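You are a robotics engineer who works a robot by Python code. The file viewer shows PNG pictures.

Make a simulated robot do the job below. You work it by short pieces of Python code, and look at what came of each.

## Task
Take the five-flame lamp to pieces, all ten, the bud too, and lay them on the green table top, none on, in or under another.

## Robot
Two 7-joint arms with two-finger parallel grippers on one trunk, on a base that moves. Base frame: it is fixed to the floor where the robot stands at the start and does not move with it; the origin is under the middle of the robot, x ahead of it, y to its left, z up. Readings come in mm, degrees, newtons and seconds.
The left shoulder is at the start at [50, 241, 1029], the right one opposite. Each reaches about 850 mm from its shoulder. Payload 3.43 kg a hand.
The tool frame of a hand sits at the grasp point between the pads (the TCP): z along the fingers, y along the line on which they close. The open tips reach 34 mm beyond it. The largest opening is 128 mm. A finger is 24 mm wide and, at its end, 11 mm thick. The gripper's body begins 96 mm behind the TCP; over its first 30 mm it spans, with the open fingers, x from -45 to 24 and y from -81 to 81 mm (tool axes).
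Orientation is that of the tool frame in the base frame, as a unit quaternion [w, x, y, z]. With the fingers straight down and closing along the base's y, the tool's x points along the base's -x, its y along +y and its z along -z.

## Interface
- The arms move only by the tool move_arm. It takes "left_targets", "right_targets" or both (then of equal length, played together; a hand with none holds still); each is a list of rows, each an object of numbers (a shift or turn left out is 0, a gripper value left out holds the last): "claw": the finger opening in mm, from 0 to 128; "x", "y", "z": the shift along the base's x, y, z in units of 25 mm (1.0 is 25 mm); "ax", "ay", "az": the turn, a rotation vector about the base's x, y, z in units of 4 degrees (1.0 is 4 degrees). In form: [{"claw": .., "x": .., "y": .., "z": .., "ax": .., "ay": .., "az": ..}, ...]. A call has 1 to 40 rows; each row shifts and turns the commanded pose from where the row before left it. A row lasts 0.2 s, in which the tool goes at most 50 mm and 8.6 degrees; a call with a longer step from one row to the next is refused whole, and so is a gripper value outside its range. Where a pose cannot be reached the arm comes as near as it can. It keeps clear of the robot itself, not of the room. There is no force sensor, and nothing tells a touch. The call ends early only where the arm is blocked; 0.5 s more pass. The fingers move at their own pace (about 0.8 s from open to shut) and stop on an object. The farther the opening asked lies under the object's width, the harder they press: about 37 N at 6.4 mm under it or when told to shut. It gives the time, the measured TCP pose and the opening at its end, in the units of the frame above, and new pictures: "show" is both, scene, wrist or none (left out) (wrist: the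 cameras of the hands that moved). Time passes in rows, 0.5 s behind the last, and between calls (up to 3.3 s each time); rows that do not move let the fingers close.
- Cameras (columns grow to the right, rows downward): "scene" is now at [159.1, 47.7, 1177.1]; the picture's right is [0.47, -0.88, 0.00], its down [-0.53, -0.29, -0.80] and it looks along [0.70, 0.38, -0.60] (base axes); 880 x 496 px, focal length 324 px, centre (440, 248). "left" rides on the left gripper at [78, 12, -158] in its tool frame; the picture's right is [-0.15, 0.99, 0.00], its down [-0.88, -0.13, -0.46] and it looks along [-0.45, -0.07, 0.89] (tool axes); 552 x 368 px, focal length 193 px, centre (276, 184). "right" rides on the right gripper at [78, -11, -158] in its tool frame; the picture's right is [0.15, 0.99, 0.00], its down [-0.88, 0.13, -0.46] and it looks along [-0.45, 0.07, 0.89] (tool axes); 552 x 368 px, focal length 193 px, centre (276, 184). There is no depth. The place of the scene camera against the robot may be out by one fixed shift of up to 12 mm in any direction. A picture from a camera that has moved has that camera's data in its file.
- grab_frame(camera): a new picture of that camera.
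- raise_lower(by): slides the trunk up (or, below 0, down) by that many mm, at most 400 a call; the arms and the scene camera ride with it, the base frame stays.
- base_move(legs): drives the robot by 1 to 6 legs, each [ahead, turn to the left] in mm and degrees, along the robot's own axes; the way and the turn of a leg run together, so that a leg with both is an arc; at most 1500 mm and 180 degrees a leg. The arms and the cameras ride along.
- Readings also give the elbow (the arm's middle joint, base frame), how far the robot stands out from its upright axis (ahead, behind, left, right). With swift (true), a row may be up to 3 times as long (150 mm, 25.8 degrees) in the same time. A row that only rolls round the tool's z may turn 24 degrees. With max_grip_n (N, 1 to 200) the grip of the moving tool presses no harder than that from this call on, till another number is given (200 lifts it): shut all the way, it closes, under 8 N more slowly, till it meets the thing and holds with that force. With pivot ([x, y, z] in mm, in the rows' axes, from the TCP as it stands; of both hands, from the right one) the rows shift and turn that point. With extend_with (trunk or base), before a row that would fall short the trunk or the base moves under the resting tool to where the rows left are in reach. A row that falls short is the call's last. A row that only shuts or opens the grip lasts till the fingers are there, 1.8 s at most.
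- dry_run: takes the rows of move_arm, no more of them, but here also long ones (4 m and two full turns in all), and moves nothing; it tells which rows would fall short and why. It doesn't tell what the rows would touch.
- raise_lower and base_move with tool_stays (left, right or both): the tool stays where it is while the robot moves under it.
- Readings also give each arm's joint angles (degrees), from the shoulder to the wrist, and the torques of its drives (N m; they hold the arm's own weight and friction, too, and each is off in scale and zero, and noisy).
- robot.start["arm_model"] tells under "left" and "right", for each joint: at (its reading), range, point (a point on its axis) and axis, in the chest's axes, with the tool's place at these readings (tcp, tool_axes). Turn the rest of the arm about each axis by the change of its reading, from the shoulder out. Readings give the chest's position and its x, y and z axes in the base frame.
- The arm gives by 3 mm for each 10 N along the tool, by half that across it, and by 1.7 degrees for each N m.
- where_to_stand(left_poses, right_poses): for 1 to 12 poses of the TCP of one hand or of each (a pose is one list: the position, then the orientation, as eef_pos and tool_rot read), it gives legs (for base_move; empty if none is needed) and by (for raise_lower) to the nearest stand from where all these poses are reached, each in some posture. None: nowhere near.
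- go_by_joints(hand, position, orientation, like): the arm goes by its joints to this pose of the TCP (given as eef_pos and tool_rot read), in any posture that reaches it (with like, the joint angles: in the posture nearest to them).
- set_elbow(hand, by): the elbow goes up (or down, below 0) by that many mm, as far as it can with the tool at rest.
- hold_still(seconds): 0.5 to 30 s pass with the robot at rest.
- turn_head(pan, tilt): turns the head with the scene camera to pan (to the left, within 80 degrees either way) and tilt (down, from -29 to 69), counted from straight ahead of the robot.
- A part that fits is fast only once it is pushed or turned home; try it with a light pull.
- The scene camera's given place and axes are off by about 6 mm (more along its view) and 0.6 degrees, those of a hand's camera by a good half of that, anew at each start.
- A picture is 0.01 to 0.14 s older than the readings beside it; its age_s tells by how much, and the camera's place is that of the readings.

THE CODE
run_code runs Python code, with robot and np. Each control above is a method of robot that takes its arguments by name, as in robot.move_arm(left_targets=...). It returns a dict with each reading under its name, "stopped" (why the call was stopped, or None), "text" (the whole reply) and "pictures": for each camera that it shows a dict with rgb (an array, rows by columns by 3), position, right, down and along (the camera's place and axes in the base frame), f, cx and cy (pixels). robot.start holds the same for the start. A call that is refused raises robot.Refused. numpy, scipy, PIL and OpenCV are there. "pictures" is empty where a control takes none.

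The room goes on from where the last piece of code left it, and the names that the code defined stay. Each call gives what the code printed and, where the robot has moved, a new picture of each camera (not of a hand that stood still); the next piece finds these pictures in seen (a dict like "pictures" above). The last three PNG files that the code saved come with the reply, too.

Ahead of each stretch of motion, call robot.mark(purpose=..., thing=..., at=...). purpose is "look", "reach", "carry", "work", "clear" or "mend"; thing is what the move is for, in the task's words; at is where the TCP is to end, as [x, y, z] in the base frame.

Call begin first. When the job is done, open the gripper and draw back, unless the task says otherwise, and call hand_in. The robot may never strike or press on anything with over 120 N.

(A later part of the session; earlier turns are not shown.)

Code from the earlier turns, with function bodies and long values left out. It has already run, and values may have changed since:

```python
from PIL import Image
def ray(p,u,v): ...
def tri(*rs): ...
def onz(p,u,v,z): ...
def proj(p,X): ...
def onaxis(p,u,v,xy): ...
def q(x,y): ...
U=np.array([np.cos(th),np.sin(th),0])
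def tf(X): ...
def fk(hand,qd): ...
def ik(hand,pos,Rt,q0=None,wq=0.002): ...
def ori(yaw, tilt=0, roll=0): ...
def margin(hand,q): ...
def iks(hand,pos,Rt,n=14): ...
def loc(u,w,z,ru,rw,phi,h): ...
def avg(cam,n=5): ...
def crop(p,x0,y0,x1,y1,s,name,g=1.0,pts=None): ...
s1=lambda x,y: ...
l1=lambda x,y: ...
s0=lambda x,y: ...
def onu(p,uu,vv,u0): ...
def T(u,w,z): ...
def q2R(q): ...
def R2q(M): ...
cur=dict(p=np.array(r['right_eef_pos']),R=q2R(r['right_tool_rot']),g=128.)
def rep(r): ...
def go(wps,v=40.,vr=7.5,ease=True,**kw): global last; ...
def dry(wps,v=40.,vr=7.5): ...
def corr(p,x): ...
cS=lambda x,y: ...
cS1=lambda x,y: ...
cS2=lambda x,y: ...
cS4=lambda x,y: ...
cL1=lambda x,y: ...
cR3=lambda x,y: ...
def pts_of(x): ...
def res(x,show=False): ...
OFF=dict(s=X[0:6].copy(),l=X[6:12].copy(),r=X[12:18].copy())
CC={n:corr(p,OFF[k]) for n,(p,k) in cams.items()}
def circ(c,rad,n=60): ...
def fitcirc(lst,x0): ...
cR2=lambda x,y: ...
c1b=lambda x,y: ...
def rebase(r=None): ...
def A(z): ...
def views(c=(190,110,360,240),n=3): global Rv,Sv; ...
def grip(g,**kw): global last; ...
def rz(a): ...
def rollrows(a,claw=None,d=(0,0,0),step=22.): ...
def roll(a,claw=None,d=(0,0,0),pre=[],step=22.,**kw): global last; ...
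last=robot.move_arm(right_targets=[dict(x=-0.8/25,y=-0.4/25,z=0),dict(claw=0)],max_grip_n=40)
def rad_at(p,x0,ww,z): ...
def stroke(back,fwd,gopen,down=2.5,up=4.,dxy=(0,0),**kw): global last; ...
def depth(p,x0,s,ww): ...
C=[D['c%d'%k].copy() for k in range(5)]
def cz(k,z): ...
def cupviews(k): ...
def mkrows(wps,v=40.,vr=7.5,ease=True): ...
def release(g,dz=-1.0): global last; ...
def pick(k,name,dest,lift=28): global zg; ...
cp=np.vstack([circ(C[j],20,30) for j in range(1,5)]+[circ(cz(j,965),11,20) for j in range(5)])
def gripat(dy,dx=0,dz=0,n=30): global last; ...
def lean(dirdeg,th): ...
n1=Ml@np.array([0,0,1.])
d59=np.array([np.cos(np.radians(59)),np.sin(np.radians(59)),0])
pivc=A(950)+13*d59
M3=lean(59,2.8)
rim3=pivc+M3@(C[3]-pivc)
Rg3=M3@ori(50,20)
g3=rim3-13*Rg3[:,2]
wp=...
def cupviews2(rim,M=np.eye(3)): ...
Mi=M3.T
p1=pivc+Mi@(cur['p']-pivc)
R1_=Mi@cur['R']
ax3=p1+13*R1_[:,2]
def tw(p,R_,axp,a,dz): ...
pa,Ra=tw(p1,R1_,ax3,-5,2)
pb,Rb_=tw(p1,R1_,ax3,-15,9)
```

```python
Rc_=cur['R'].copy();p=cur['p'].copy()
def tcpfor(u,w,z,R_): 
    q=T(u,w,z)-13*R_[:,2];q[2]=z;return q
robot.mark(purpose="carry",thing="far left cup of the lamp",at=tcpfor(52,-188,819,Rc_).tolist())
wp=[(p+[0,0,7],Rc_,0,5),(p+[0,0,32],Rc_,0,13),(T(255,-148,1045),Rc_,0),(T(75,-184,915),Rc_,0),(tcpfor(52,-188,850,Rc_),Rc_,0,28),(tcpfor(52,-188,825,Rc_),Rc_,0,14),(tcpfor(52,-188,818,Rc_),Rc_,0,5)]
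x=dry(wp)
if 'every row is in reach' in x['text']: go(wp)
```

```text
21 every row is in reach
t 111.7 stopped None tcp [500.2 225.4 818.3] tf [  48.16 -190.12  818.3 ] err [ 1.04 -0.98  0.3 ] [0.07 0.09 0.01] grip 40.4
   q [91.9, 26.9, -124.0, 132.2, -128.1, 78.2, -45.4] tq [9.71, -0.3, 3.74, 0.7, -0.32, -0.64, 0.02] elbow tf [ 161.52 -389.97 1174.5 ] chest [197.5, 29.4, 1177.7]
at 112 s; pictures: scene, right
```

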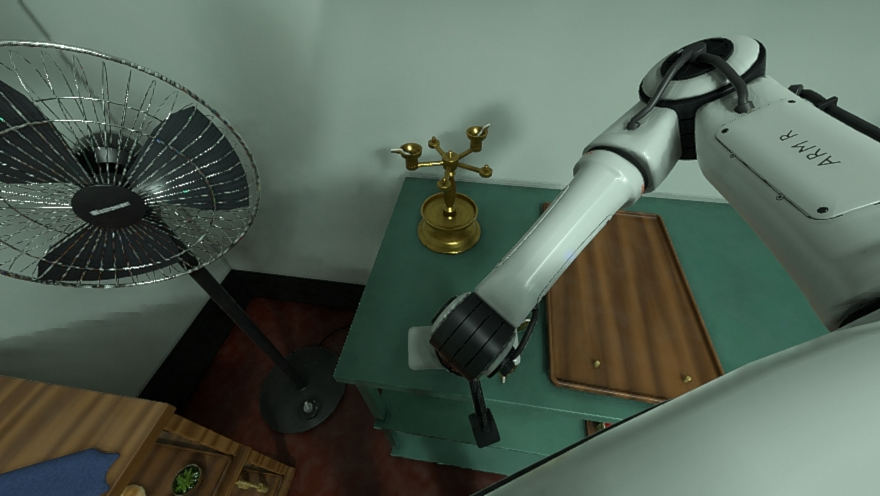

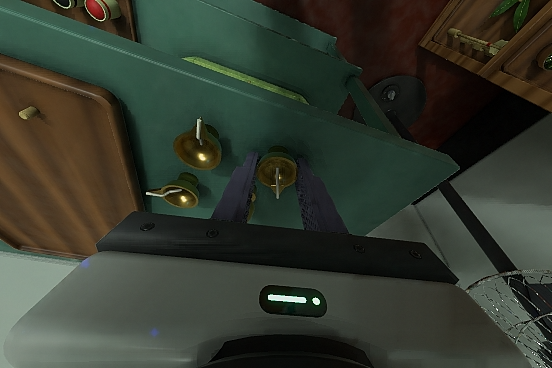

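```python
robot.mark(purpose="clear",thing="far left cup of the lamp",at=(cur['p']+[0,0,60]).tolist())
release(53,dz=0.0)
cur['p']=np.array(last['right_eef_pos'])
Rg2=ori(0,16);g2=C[2]-13*Rg2[:,2]
wp=[(cur['p']+[0,0,62],cur['R'],54,24),(T(130,-188,965),ori(25,18),54),(T(280,-182,1050),ori(8,16),54),(g2-45*Rg2[:,2],Rg2,54),(g2,Rg2,54,18)]
x=dry(wp,vr=8)
robot.mark(purpose="reach",thing="far right cup of the lamp",at=g2.tolist())
if 'every row is in reach' in x['text']: go(wp,vr=8)
cupviews2(C[2])
```

```text
t 112.7 stopped None tcp [499.6 225.3 815.6] tf [  47.57 -189.96  815.6 ] err [ 0.44 -1.08 -2.4 ] [-0.18  0.37  0.23] grip 53.2
   q [91.6, 26.7, -124.1, 131.9, -128.2, 78.0, -45.5] tq [11.62, 0.69, 3.76, 0.92, -0.22, 0.26, 0.01] elbow tf [ 161.03 -390.08 1174.3 ] chest [196.5, 30.2, 1175.8]
17 every row is in reach
t 116.5 stopped None tcp [ 825.4  383.  1010.2] tf [ 409.46 -182.83 1010.2 ] err [-0.32  0.59  2.73] [0.11 0.37 0.02] grip 53.2
   q [103.2, 25.9, -107.6, 51.2, -88.7, 85.2, -101.1] tq [19.06, -0.02, 3.66, -1.44, -0.35, -0.14, 0.03] elbow tf [ 156.05 -385.36 1238.8 ] chest [197.7, 30.0, 1180.0]
at 117 s; pictures: scene, right, a.png, b.png
```

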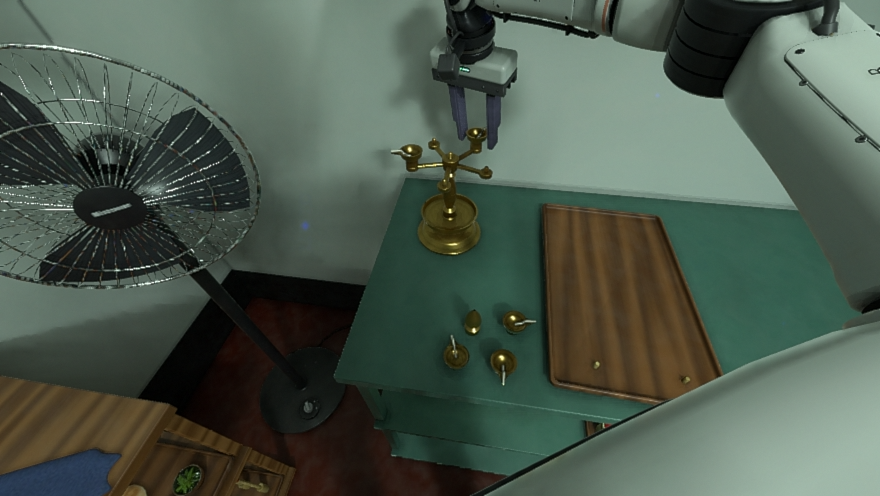

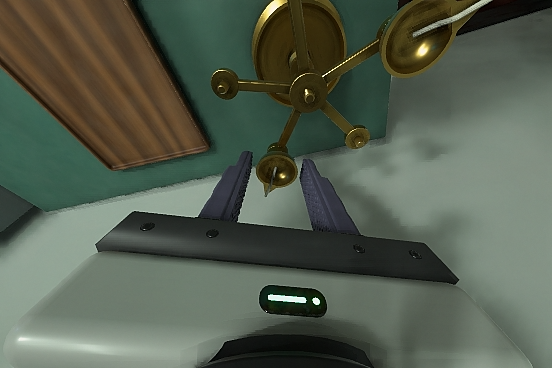

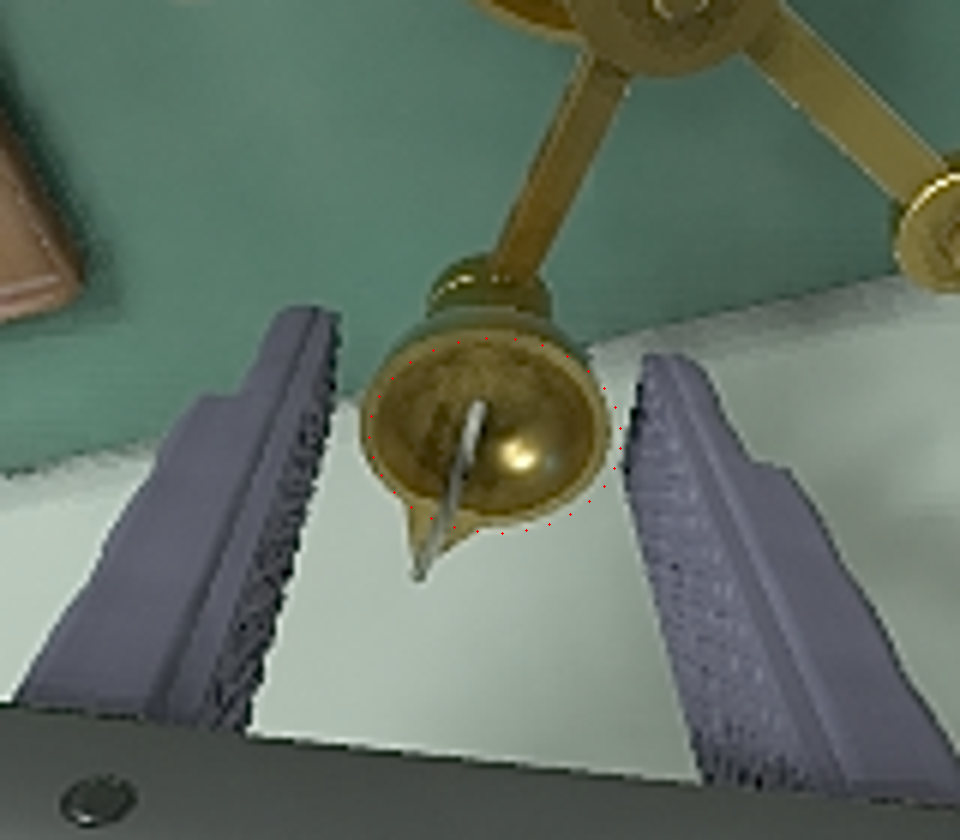

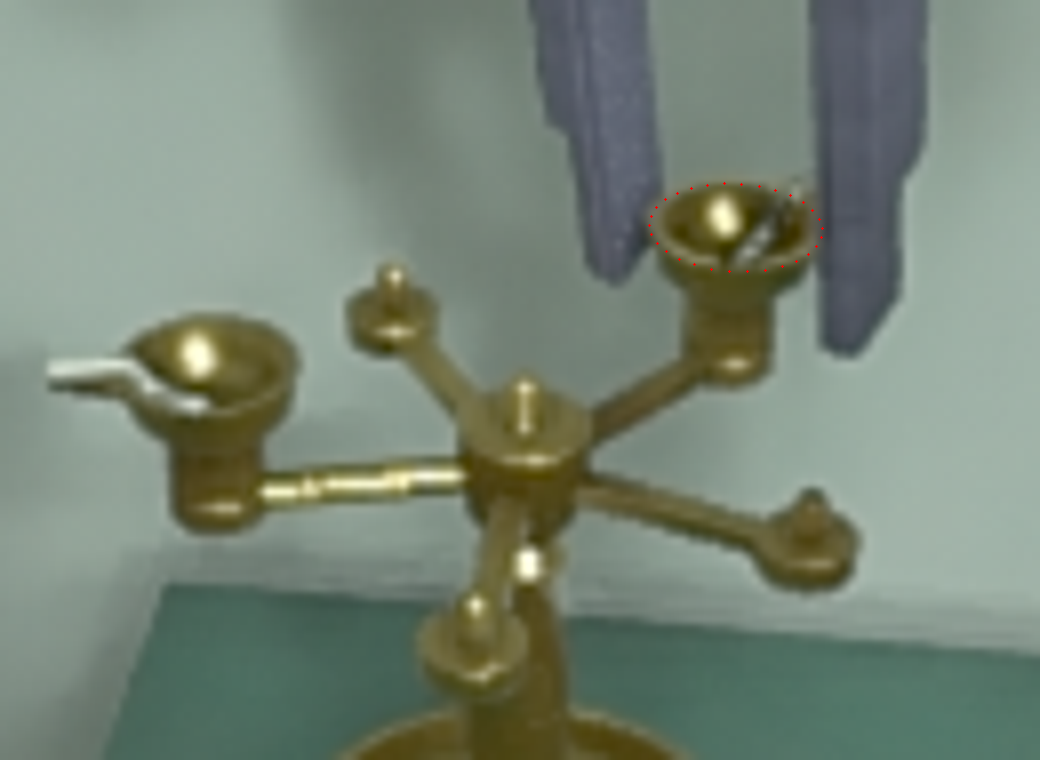

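```python
robot.mark(purpose="work",thing="far right cup of the lamp",at=(g2+[0,0,12]).tolist())
gripat(-0.3,dz=-2.5,n=30)
zg=last['right_eef_pos'][2]
p1=cur['p'].copy();R1_=cur['R'].copy();ax2=p1+13*R1_[:,2]
pa,Ra=tw(p1,R1_,ax2,-9,6)
go([(pa,Ra,0,3)],vr=5)
views()
cp=np.vstack([circ(C[j],20,30) for j in (2,4)]+[circ(cz(j,965),11,20) for j in range(5)])
crop(Rv,196,100,356,240,6,'a.png',0.7)
crop(Sv,385,105,515,200,8,'b.png',0.65,proj(Sv,cp))
```

```text
t 117.6 stopped None tcp [ 827.   382.6 1007.7] tf [ 410.75 -183.86 1007.7 ] err [1.28 0.49 2.73] [0.21 0.26 0.15] grip 39.7
   q [102.9, 25.8, -107.6, 51.0, -88.8, 84.9, -101.2] tq [18.31, 0.43, 3.61, -1.73, -0.25, -0.06, 0.07] elbow tf [ 156.   -385.23 1238.9 ] chest [197.7, 30.0, 1180.0]
t 118.7 stopped None tcp [ 826.1  383.1 1014.1] tf [ 410.14 -183.03 1014.1 ] err [0.34 0.43 3.13] [0.36 0.3  0.02] grip 39.7
   q [102.7, 22.9, -107.8, 46.1, -88.3, 87.6, -94.6] tq [18.87, -0.55, 3.5, -1.69, -0.26, 0.0, 0.09] elbow tf [ 154.74 -371.22 1241.1 ] chest [197.8, 30.0, 1180.0]
at 119 s; pictures: scene, right, a.png, b.png
```

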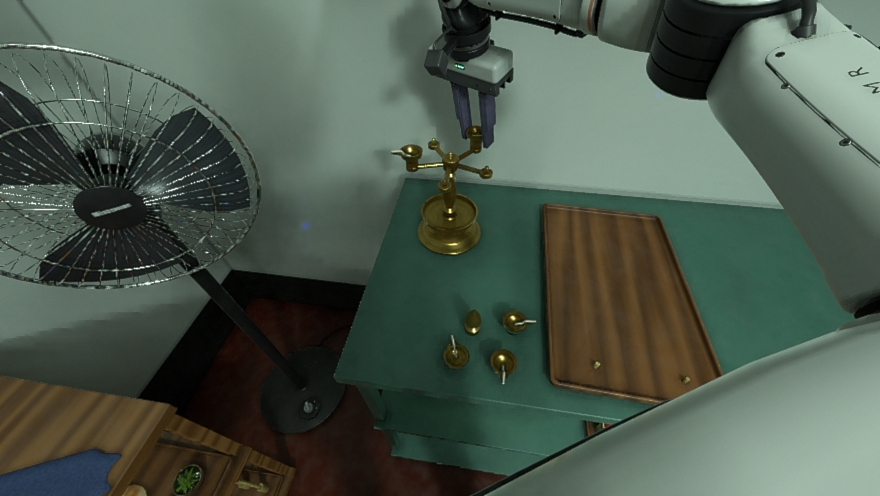

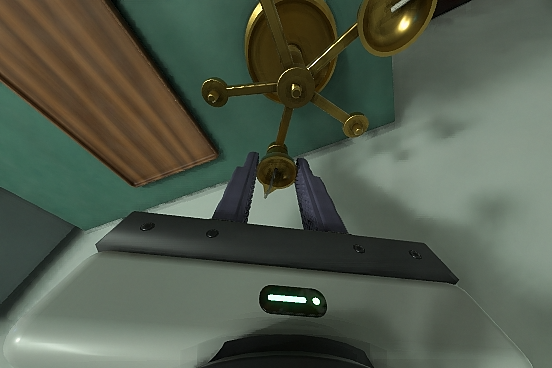

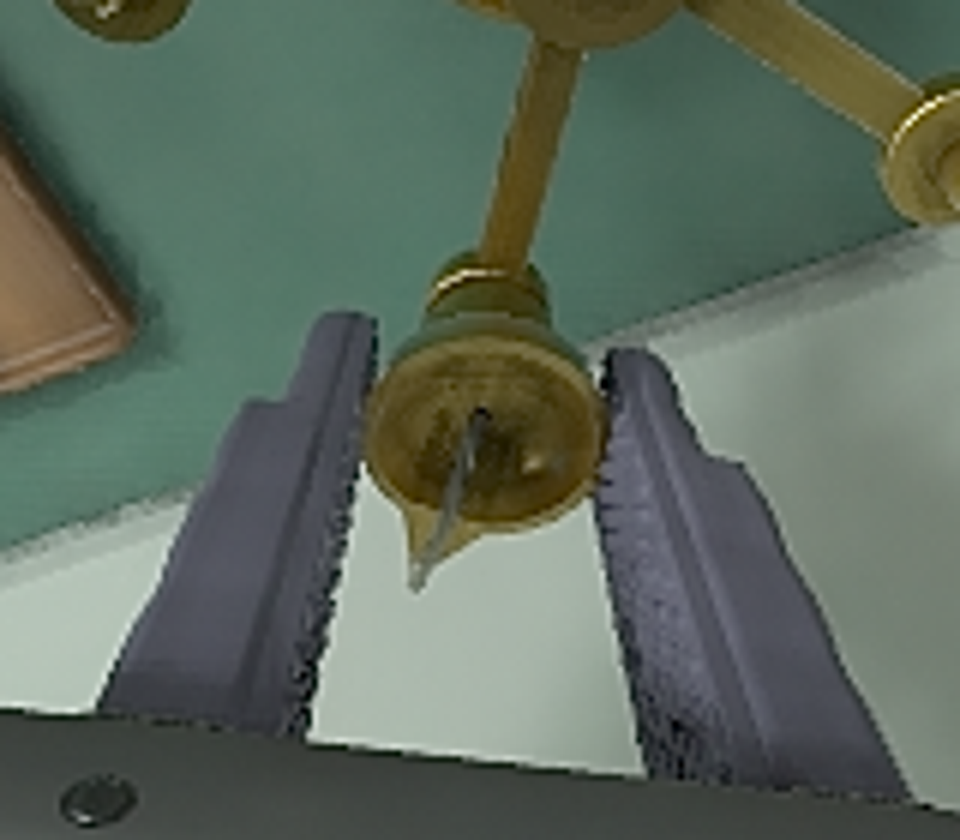

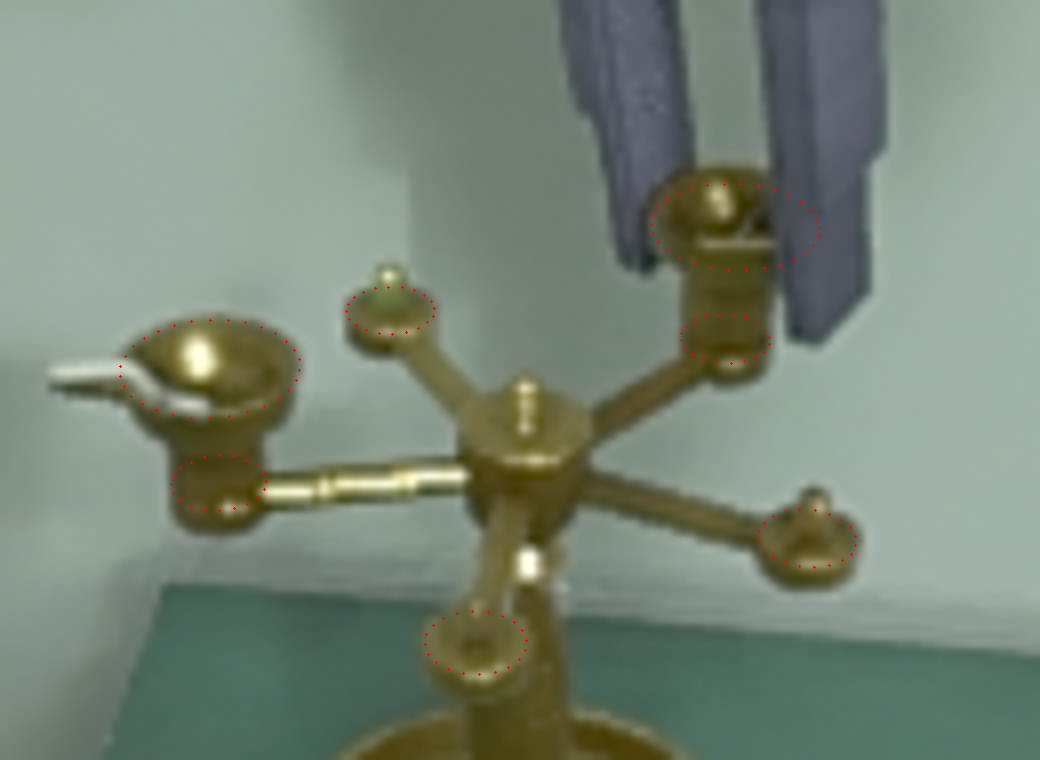

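```python
pb,Rb_=tw(p1,R1_,ax2,-15,14)
robot.mark(purpose="carry",thing="far right cup of the lamp",at=tcpfor(48,-118,820,Rb_).tolist())
wp=[(pb,Rb_,0,4),(pb+[0,0,24],Rb_,0,13),(T(260,-175,1040),Rb_,0),(T(75,-124,915),Rb_,0),(tcpfor(48,-118,850,Rb_),Rb_,0,28),(tcpfor(48,-118,825,Rb_),Rb_,0,14),(tcpfor(48,-118,818,Rb_),Rb_,0,5)]
x=dry(wp)
if 'every row is in reach' in x['text']: go(wp)
```

```text
21 every row is in reach
t 123.1 stopped None tcp [467.7 292.6 820.8] tf [  46.72 -115.49  820.8 ] err [1.24 0.82 2.8 ] [0.25 0.2  0.17] grip 39.7
   q [93.1, 9.5, -118.3, 105.8, -98.7, 77.7, -12.4] tq [13.29, 1.15, 4.45, -0.11, -0.17, 0.17, 0.03] elbow tf [ 139.5  -300.48 1185.7 ] chest [197.7, 30.0, 1180.2]
at 123 s; pictures: scene, right
```

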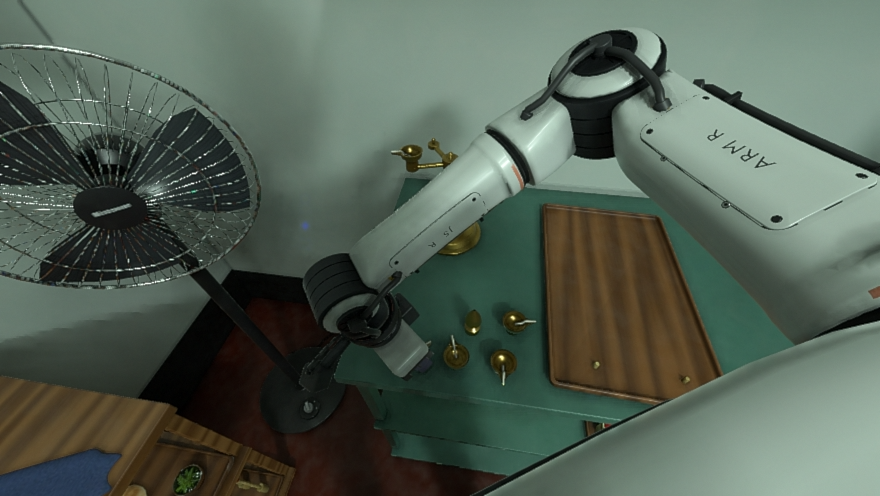

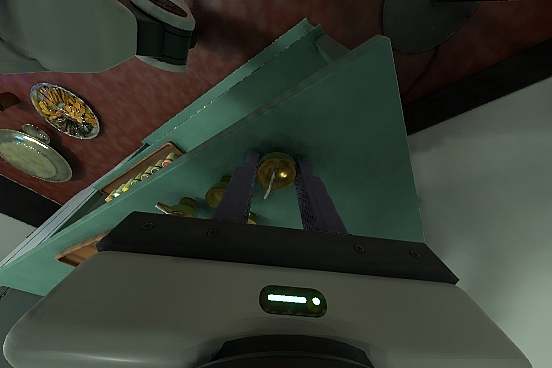

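```python
last=robot.move_arm(right_targets=[dict(z=-1.3/25),dict(z=-1.2/25),dict(z=0)]);cur['p']=cur['p']+[0,0,-2.5];rep(last)
robot.mark(purpose="clear",thing="far right cup of the lamp",at=(cur['p']+[0,0,60]).tolist())
release(53,dz=0.0)
cur['p']=np.array(last['right_eef_pos'])
Rg4=ori(-66,-13);g4=C[4]-13*Rg4[:,2]
wp=[(cur['p']+[0,0,55],cur['R'],54,24),(T(125,-108,960),ori(-30,7),54),(T(250,-88,1040),ori(-55,-7),54),(g4-42*Rg4[:,2],Rg4,54),(g4,Rg4,54,18)]
x=dry(wp,vr=8)
robot.mark(purpose="reach",thing="left cup of the lamp",at=g4.tolist())
if 'every row is in reach' in x['text']: go(wp,vr=8)
cupviews2(C[4])
```

```text
t 123.8 stopped None tcp [467.7 292.5 820.5] tf [  46.67 -115.58  820.5 ] err [1.24 0.72 5.  ] [0.27 0.19 0.06] grip 39.7
   q [93.0, 9.5, -118.3, 105.8, -98.9, 77.8, -12.2] tq [12.92, 0.64, 3.89, -0.66, -0.14, -0.14, 0.01] elbow tf [ 138.93 -299.56 1187.3 ] chest [197.5, 29.7, 1180.4]
t 124.8 stopped None tcp [466.4 291.8 817.3] tf [  45.2  -115.67  817.3 ] err [-0.06  0.02  1.8 ] [0.27 0.19 0.06] grip 53.5
   q [92.7, 9.3, -118.6, 105.6, -99.2, 77.5, -12.1] tq [13.55, 0.25, 4.93, -0.1, -0.1, 0.27, -0.04] elbow tf [ 139.12 -301.3  1186.2 ] chest [197.6, 29.9, 1180.2]
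15 every row is in reach
t 128.1 stopped None tcp [ 714.8  450.6 1007.6] tf [ 337.23  -75.2  1007.6 ] err [ 0.83  0.98 -0.04] [ 0.4  -0.11  0.06] grip 53.5
   q [99.1, 23.5, -98.0, 51.5, -74.0, 80.4, -32.3] tq [18.69, 0.55, 4.35, -0.85, -0.02, -0.34, 0.09] elbow tf [ 156.01 -370.38 1223.3 ] chest [197.7, 30.0, 1180.1]
at 128 s; pictures: scene, right, a.png, b.png
```

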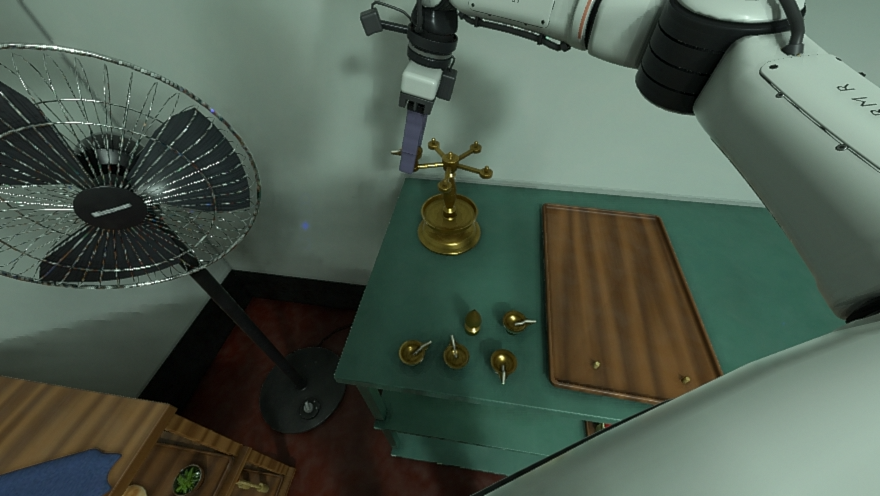

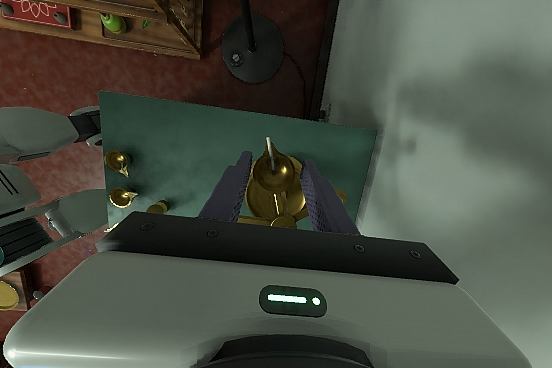

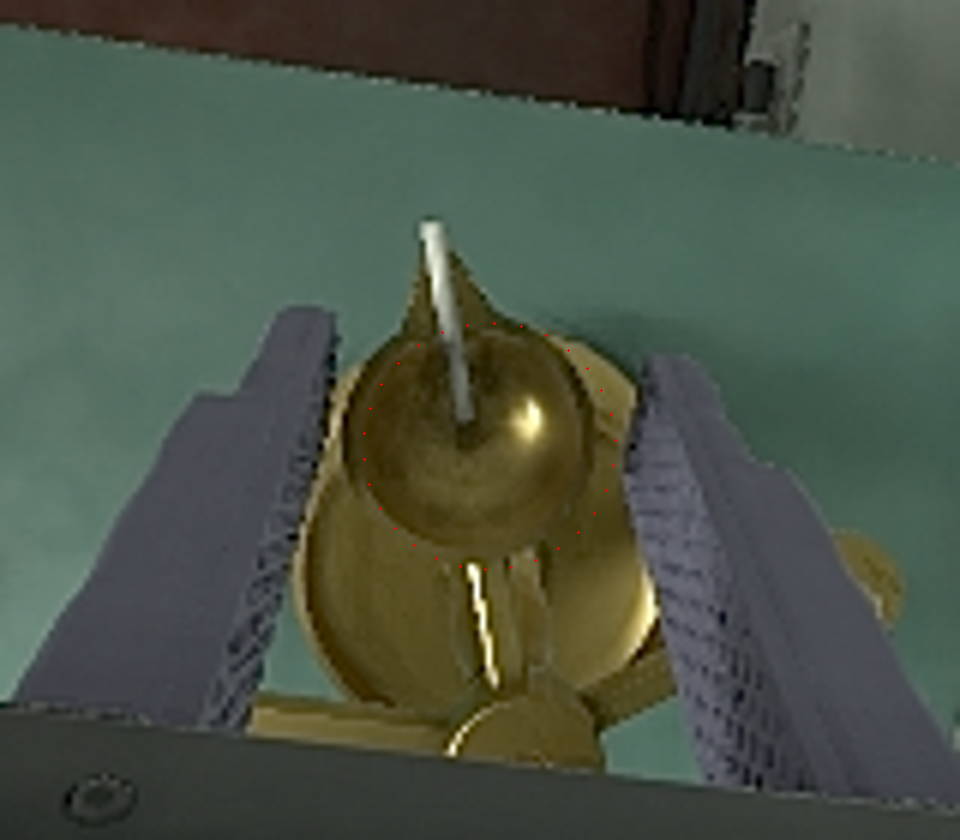

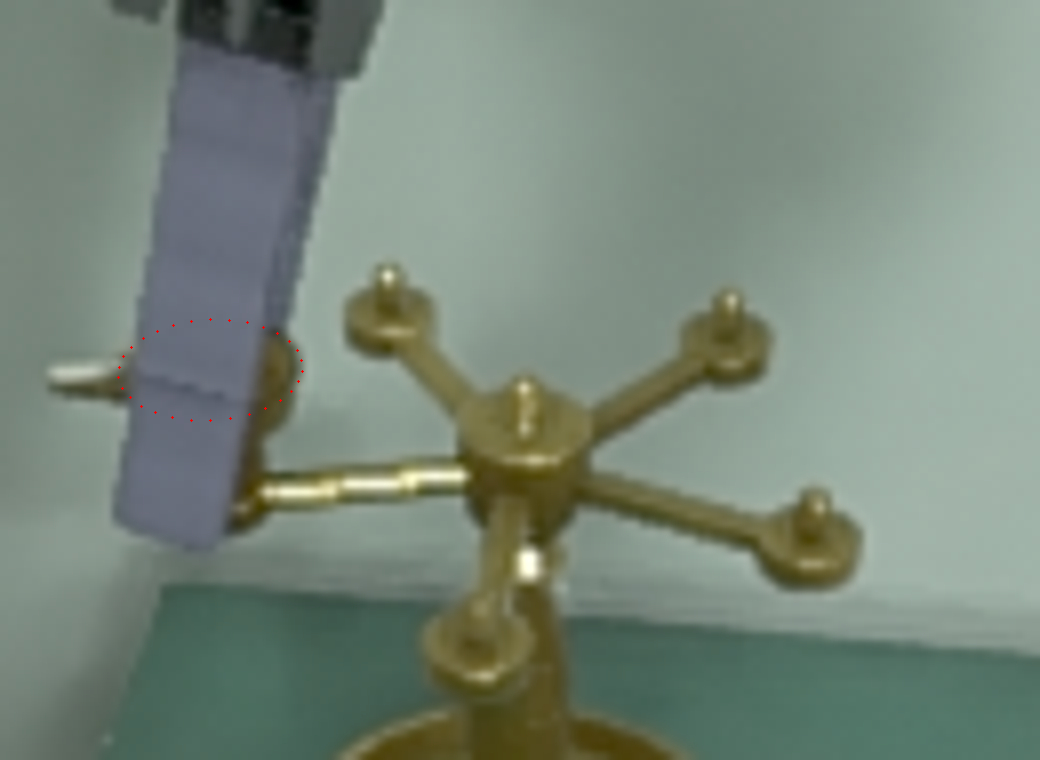

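```python
robot.mark(purpose="work",thing="left cup of the lamp",at=(g4+[0,0,12]).tolist())
gripat(-2.8,n=30)
zg=last['right_eef_pos'][2]
p1=cur['p'].copy();R1_=cur['R'].copy();ax4=p1+13*R1_[:,2]
pa,Ra=tw(p1,R1_,ax4,-12,9)
go([(pa,Ra,0,3)],vr=5)
views()
crop(Rv,196,100,356,240,6,'a.png',0.7)
crop(Sv,385,105,515,200,8,'b.png',0.65,proj(Sv,cp))
```

```text
t 129.4 stopped None tcp [ 710.2  450.1 1009.1] tf [ 332.84  -73.73 1009.1 ] err [-1.21  1.62  1.46] [ 0.4  -0.11  0.06] grip 38.9
   q [99.3, 23.9, -98.0, 52.6, -74.0, 80.2, -31.5] tq [18.32, 0.41, 4.32, -1.19, -0.01, -0.31, -0.03] elbow tf [ 157.5  -376.46 1223.1 ] chest [197.7, 30.0, 1180.1]
t 130.7 stopped None tcp [ 711.6  448.  1016.2] tf [ 333.24  -76.22 1016.2 ] err [ 0.77 -0.29 -0.44] [ 0.41 -0.18 -0.02] grip 37.8
   q [102.4, 24.8, -101.6, 56.5, -73.6, 78.1, -16.9] tq [18.94, -0.11, 4.69, -1.51, 0.03, -0.26, -0.05] elbow tf [ 154.79 -378.51 1235.1 ] chest [196.9, 28.7, 1177.7]
at 131 s; pictures: scene, right, a.png, b.png
```

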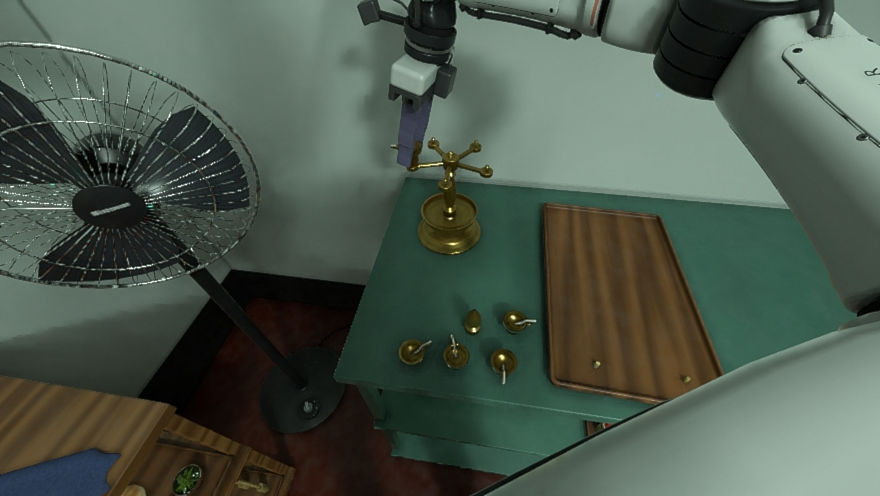

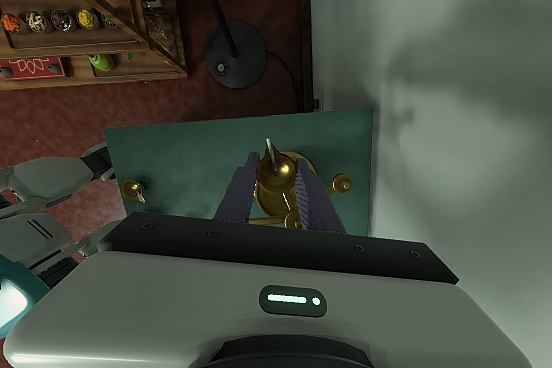

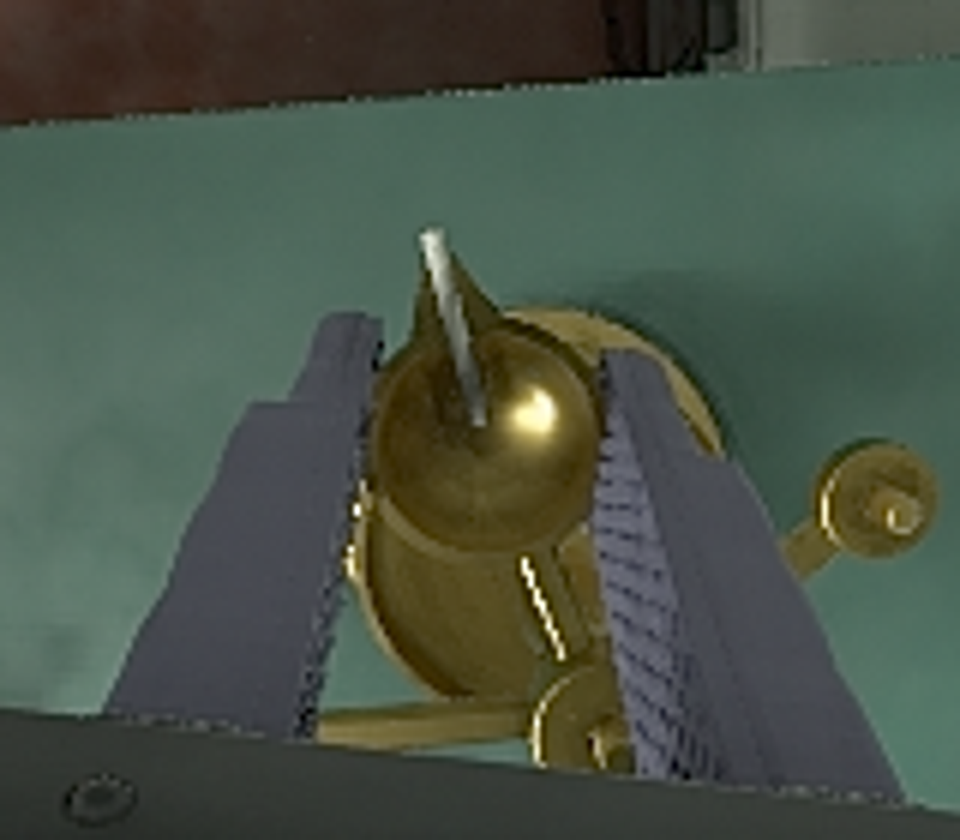

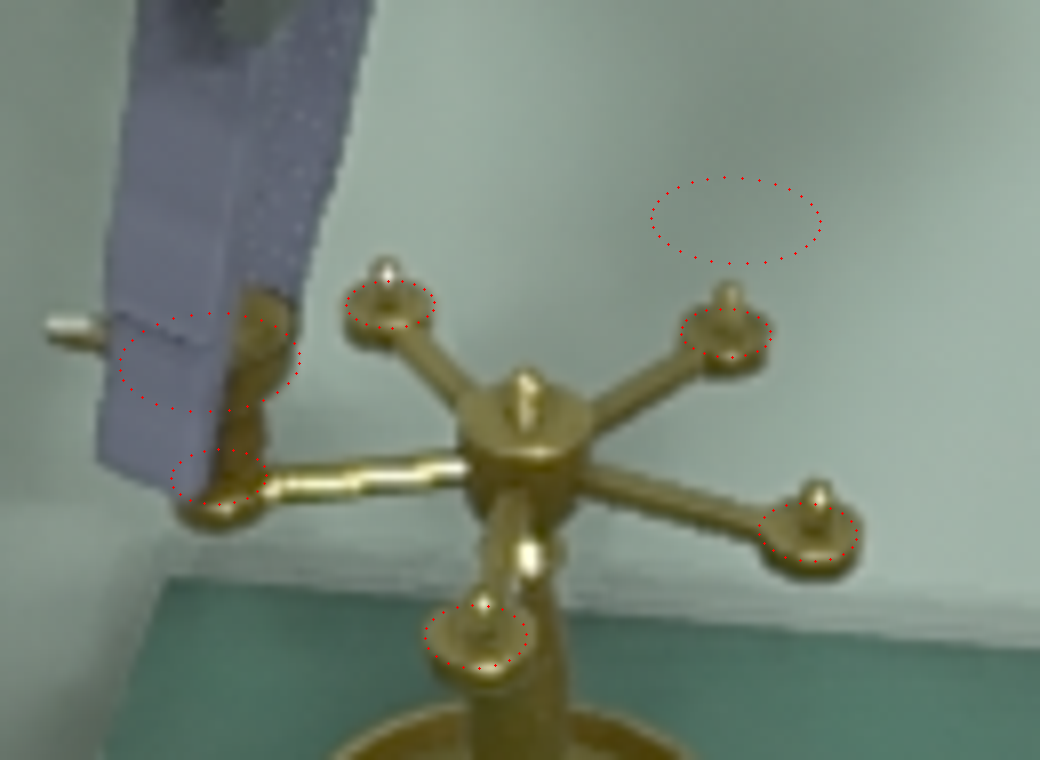

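```python
Rk=Rv
for i in range(2):
    x=robot.hold_still(seconds=0.6);print(x['time'],x['right_grip_width'],x['right_eef_pos'])
Rv=corr(avg('right',3),OFF['r'])
a=np.hstack([np.asarray(q['rgb'])[130:200,245:310] for q in (Rk,Rv)])
Image.fromarray((255*(a/255)**0.6).astype(np.uint8)).resize((130*9,70*9),Image.BICUBIC).save('a.png')
```

```text
131.3 37.8 [711.4, 448.2, 1016.2]
131.9 37.8 [711.3, 448.3, 1016.0]
at 132 s; pictures: scene, a.png
```

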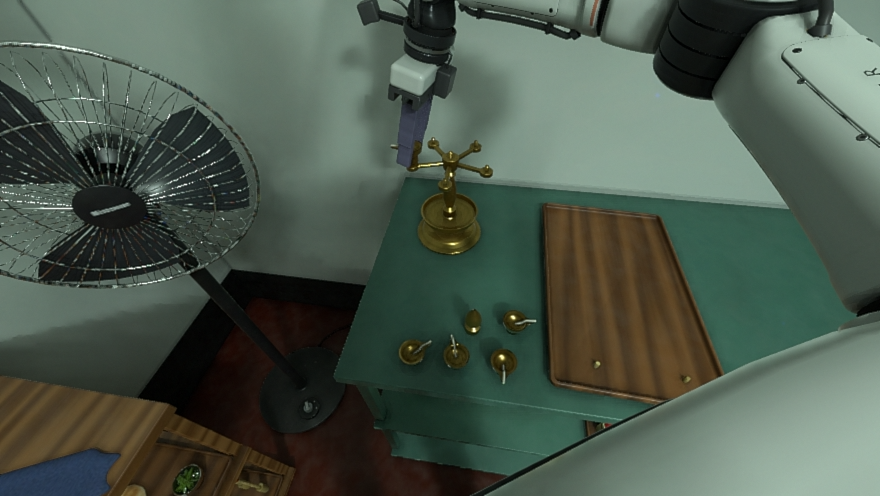

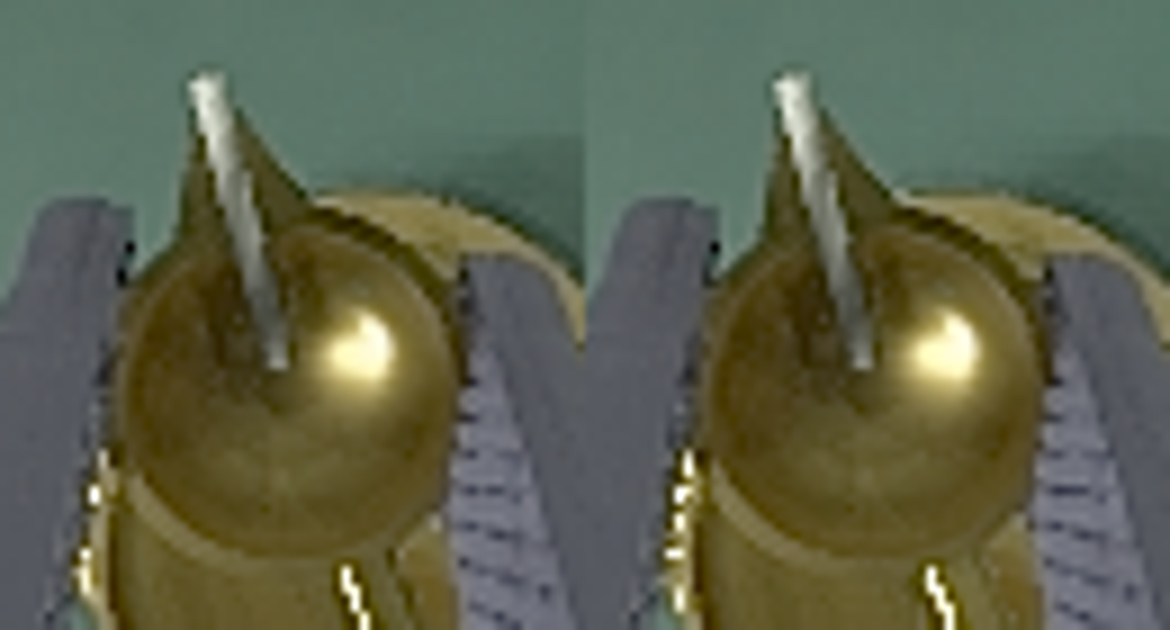

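```python
pb,Rb_=tw(p1,R1_,ax4,-16,16)
robot.mark(purpose="carry",thing="left cup of the lamp",at=tcpfor(54,-52,821,Rb_).tolist())
go([(pb,Rb_,0,4),(pb+[0,0,12],Rb_,0,8)])
if abs(last['right_grip_width']-37.8)<1.2:
    wp=[(T(240,-65,1010),Rb_,0,32),(T(80,-54,895),Rb_,0),(tcpfor(54,-52,850,Rb_),Rb_,0,28),(tcpfor(54,-52,826,Rb_),Rb_,0,14),(tcpfor(54,-52,819,Rb_),Rb_,0,5)]
    x=dry(wp)
    if 'every row is in reach' in x['text']: go(wp)
```

```text
t 133.4 stopped None tcp [ 710.8  448.8 1036.2] tf [ 332.85  -75.16 1036.2 ] err [0.17 0.54 0.56] [ 0.28 -0.16  0.06] grip 37.8
   q [104.3, 24.4, -101.4, 56.5, -73.5, 79.6, -12.5] tq [18.67, -0.35, 4.71, -1.91, -0.03, -0.29, -0.05] elbow tf [ 152.98 -377.68 1247.4 ] chest [196.9, 28.7, 1177.7]
14 every row is in reach
t 136.4 stopped None tcp [448.6 350.5 820.1] tf [ 53.56 -54.9  820.1 ] err [0.4  0.07 1.1 ] [ 0.44 -0.15  0.06] grip 37.8
   q [92.2, 19.4, -116.9, 108.4, -108.6, 56.0, 52.6] tq [12.99, 0.05, 4.71, -0.05, -0.21, -0.22, 0.05] elbow tf [ 155.99 -350.78 1181.7 ] chest [196.9, 28.6, 1177.3]
at 136 s; pictures: scene, right
```

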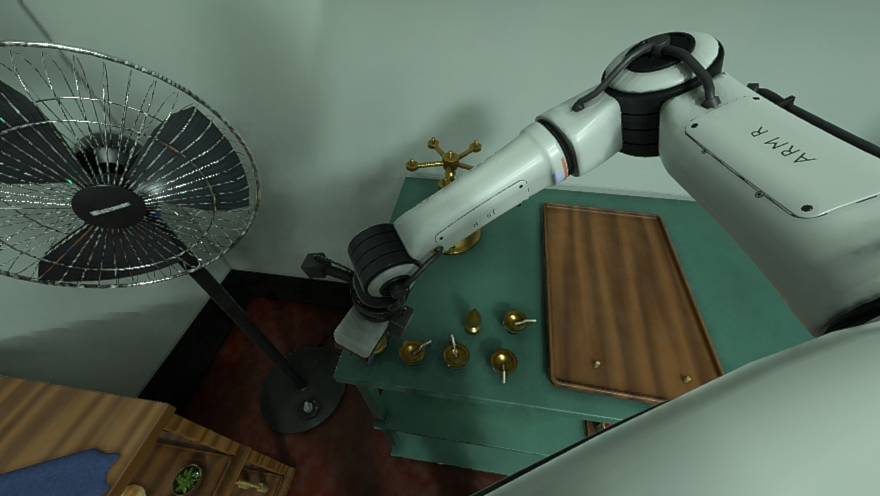

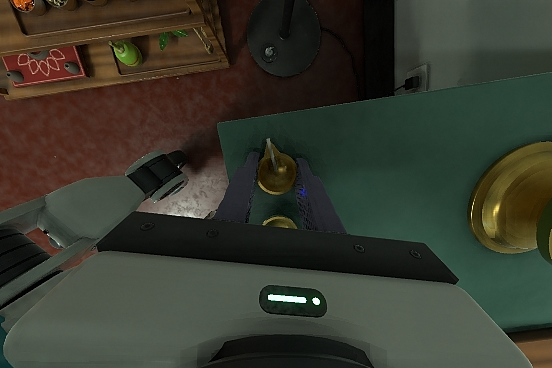

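```python
robot.mark(purpose="clear",thing="left cup of the lamp",at=(cur['p']+[0,0,55]).tolist())
release(53,dz=-0.8)
cur['p']=np.array(last['right_eef_pos'])
AX=np.array([759.4,398.4])
wp=[(cur['p']+[0,0,52],cur['R'],53,24),(T(130,-75,960),ori(-62,-8),48),(T(255,-115,1030),ori(-43,-3),46),(A(1030)-8*U,ori(-31),46),(A(1006),ori(-31),46,14)]
robot.mark(purpose="reach",thing="crown of the lamp",at=A(1001).tolist())
go(wp,vr=8)
views(n=4)
def armpts(z):
    o=[]
    for k in range(5):
        a=np.radians(203.3+72*k);e=np.array([np.cos(a),np.sin(a),0])
        o+=[A(z)+e*r_ for r_ in range(18,60,5)]
    return np.array(o)
hp=np.vstack([armpts(964),circ(A(972.7),15.5,30),circ(A(951),14,30)])
crop(Rv,206,100,346,220,7,'a.png',0.7,proj(Rv,hp))
crop(Sv,400,130,500,200,11,'b.png',0.6,proj(Sv,hp))
crop(CC['S1'],380,165,490,225,10,'c.png',0.6,proj(CC['S1'],hp))
```

```text
t 137.3 stopped None tcp [448.6 351.5 817.5] tf [ 53.98 -53.99 817.5 ] err [ 0.4   1.07 -0.7 ] [ 0.44 -0.15  0.06] grip 53.0
   q [92.2, 18.9, -117.7, 108.1, -108.8, 55.2, 53.0] tq [13.95, 0.48, 5.18, -0.07, -0.21, -0.18, 0.0] elbow tf [ 155.66 -346.   1183.6 ] chest [195.5, 29.6, 1180.8]
t 140.7 stopped None tcp [ 759.7  398.9 1007.5] tf [ 356.42 -140.93 1007.5 ] err [0.3 0.5 1.5] [0.26 0.52 0.04] grip 45.7
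   q [101.5, 22.0, -103.9, 44.3, -75.1, 91.0, -73.1] tq [18.85, 0.42, 3.48, -1.5, -0.09, -0.12, 0.1] elbow tf [ 154.65 -365.9  1233.4 ] chest [196.8, 30.3, 1179.2]
at 141 s; pictures: scene, right, a.png, b.png, c.png
```

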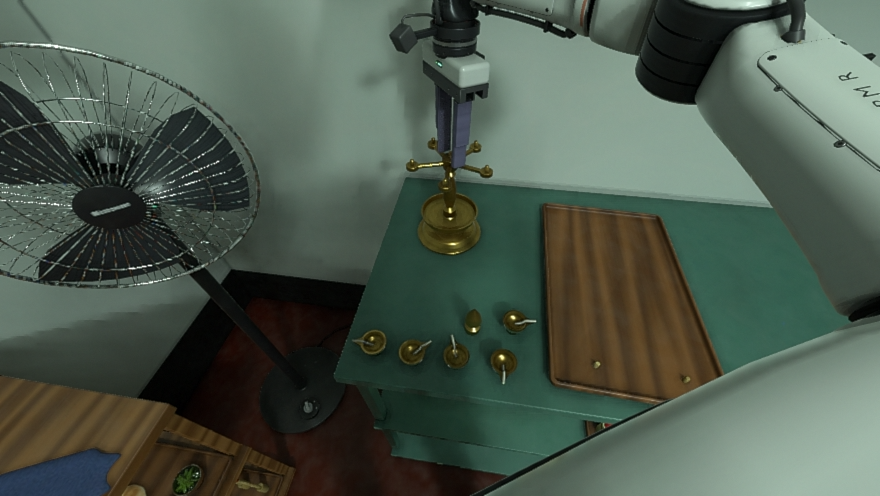

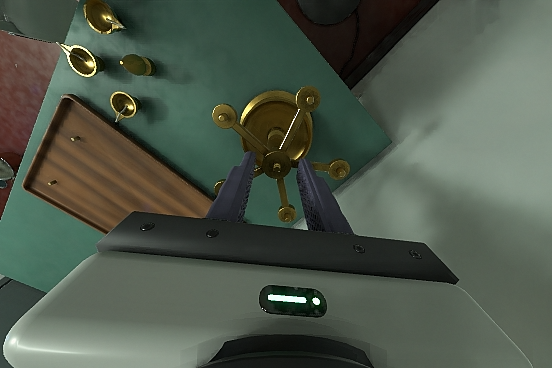

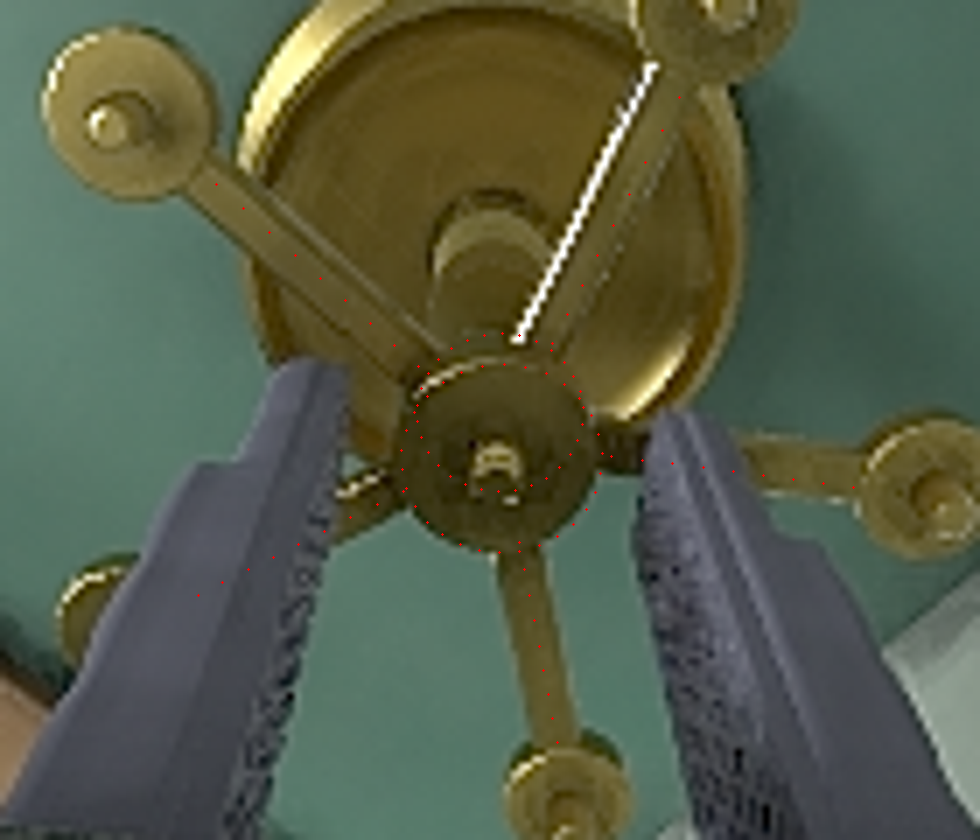

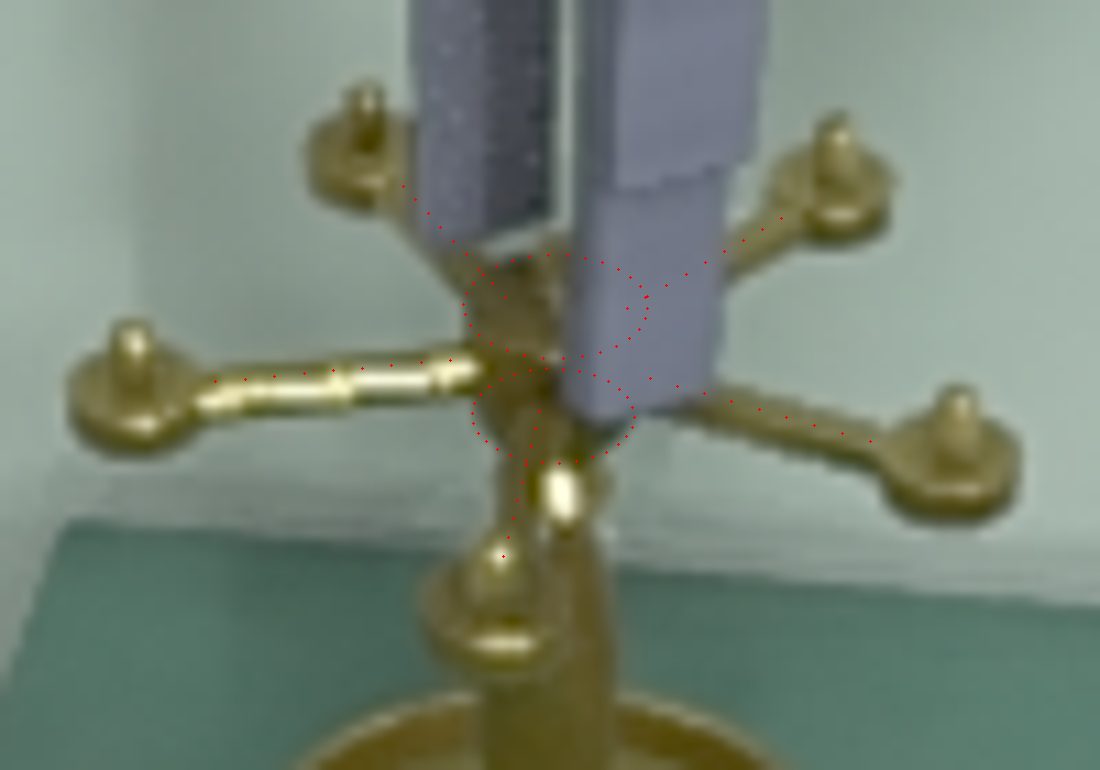

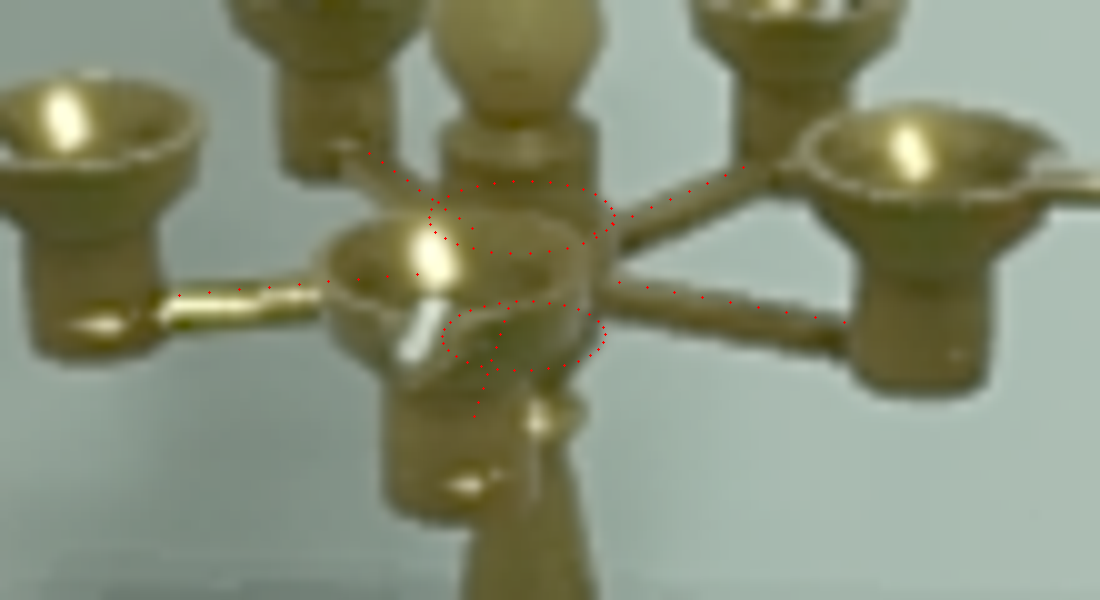

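```python
go([(cur['p']+[0,0,-8.3],cur['R'],46,5)])
robot.mark(purpose="work",thing="crown of the lamp",at=A(1008).tolist())
grip(0,max_grip_n=35);zg=last['right_eef_pos'][2]
Rk=corr(avg('right',2),OFF['r'])
go([(cur['p']+[0,0,8],cur['R'],0,4)])
views()
crop(Rk,206,100,346,220,6,'c.png',0.7)
crop(Rv,206,100,346,220,6,'a.png',0.7)
crop(Sv,400,130,500,200,11,'b.png',0.6,proj(Sv,hp))
```

```text
t 141.6 stopped None tcp [ 759.4  398.2 1000.3] tf [ 355.85 -141.44 1000.3 ] err [ 0.  -0.2  2.6] [ 0.37  0.49 -0.21] grip 45.7
   q [100.9, 22.2, -104.0, 44.8, -75.4, 90.2, -72.8] tq [16.2, -0.02, 2.9, -1.53, -0.1, 0.01, -0.04] elbow tf [ 154.46 -364.16 1229.1 ] chest [196.4, 30.0, 1179.3]
t 142.3 stopped None tcp [ 759.3  397.9 1000.5] tf [ 355.64 -141.67 1000.5 ] err [-0.1 -0.5  2.8] [ 0.23  0.41 -0.21] grip 30.1
   q [101.0, 22.2, -104.0, 44.8, -75.4, 90.3, -72.7] tq [16.43, 0.24, 2.75, -0.99, -0.01, -0.09, 0.0] elbow tf [ 153.7  -365.57 1229.8 ] chest [196.5, 30.1, 1179.2]
t 143.4 stopped None tcp [ 760.3  398.2 1005.7] tf [ 356.67 -141.82 1005.7 ] err [ 0.9 -0.2  0. ] [ 0.15  0.55 -0.07] grip 30.1
   q [101.4, 22.2, -103.9, 44.8, -75.4, 90.8, -72.7] tq [20.93, 0.58, 3.98, -1.83, -0.08, 0.05, -0.02] elbow tf [ 153.53 -365.71 1229.6 ] chest [197.1, 30.4, 1179.2]
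at 143 s; pictures: scene, right, c.png, a.png, b.png
```

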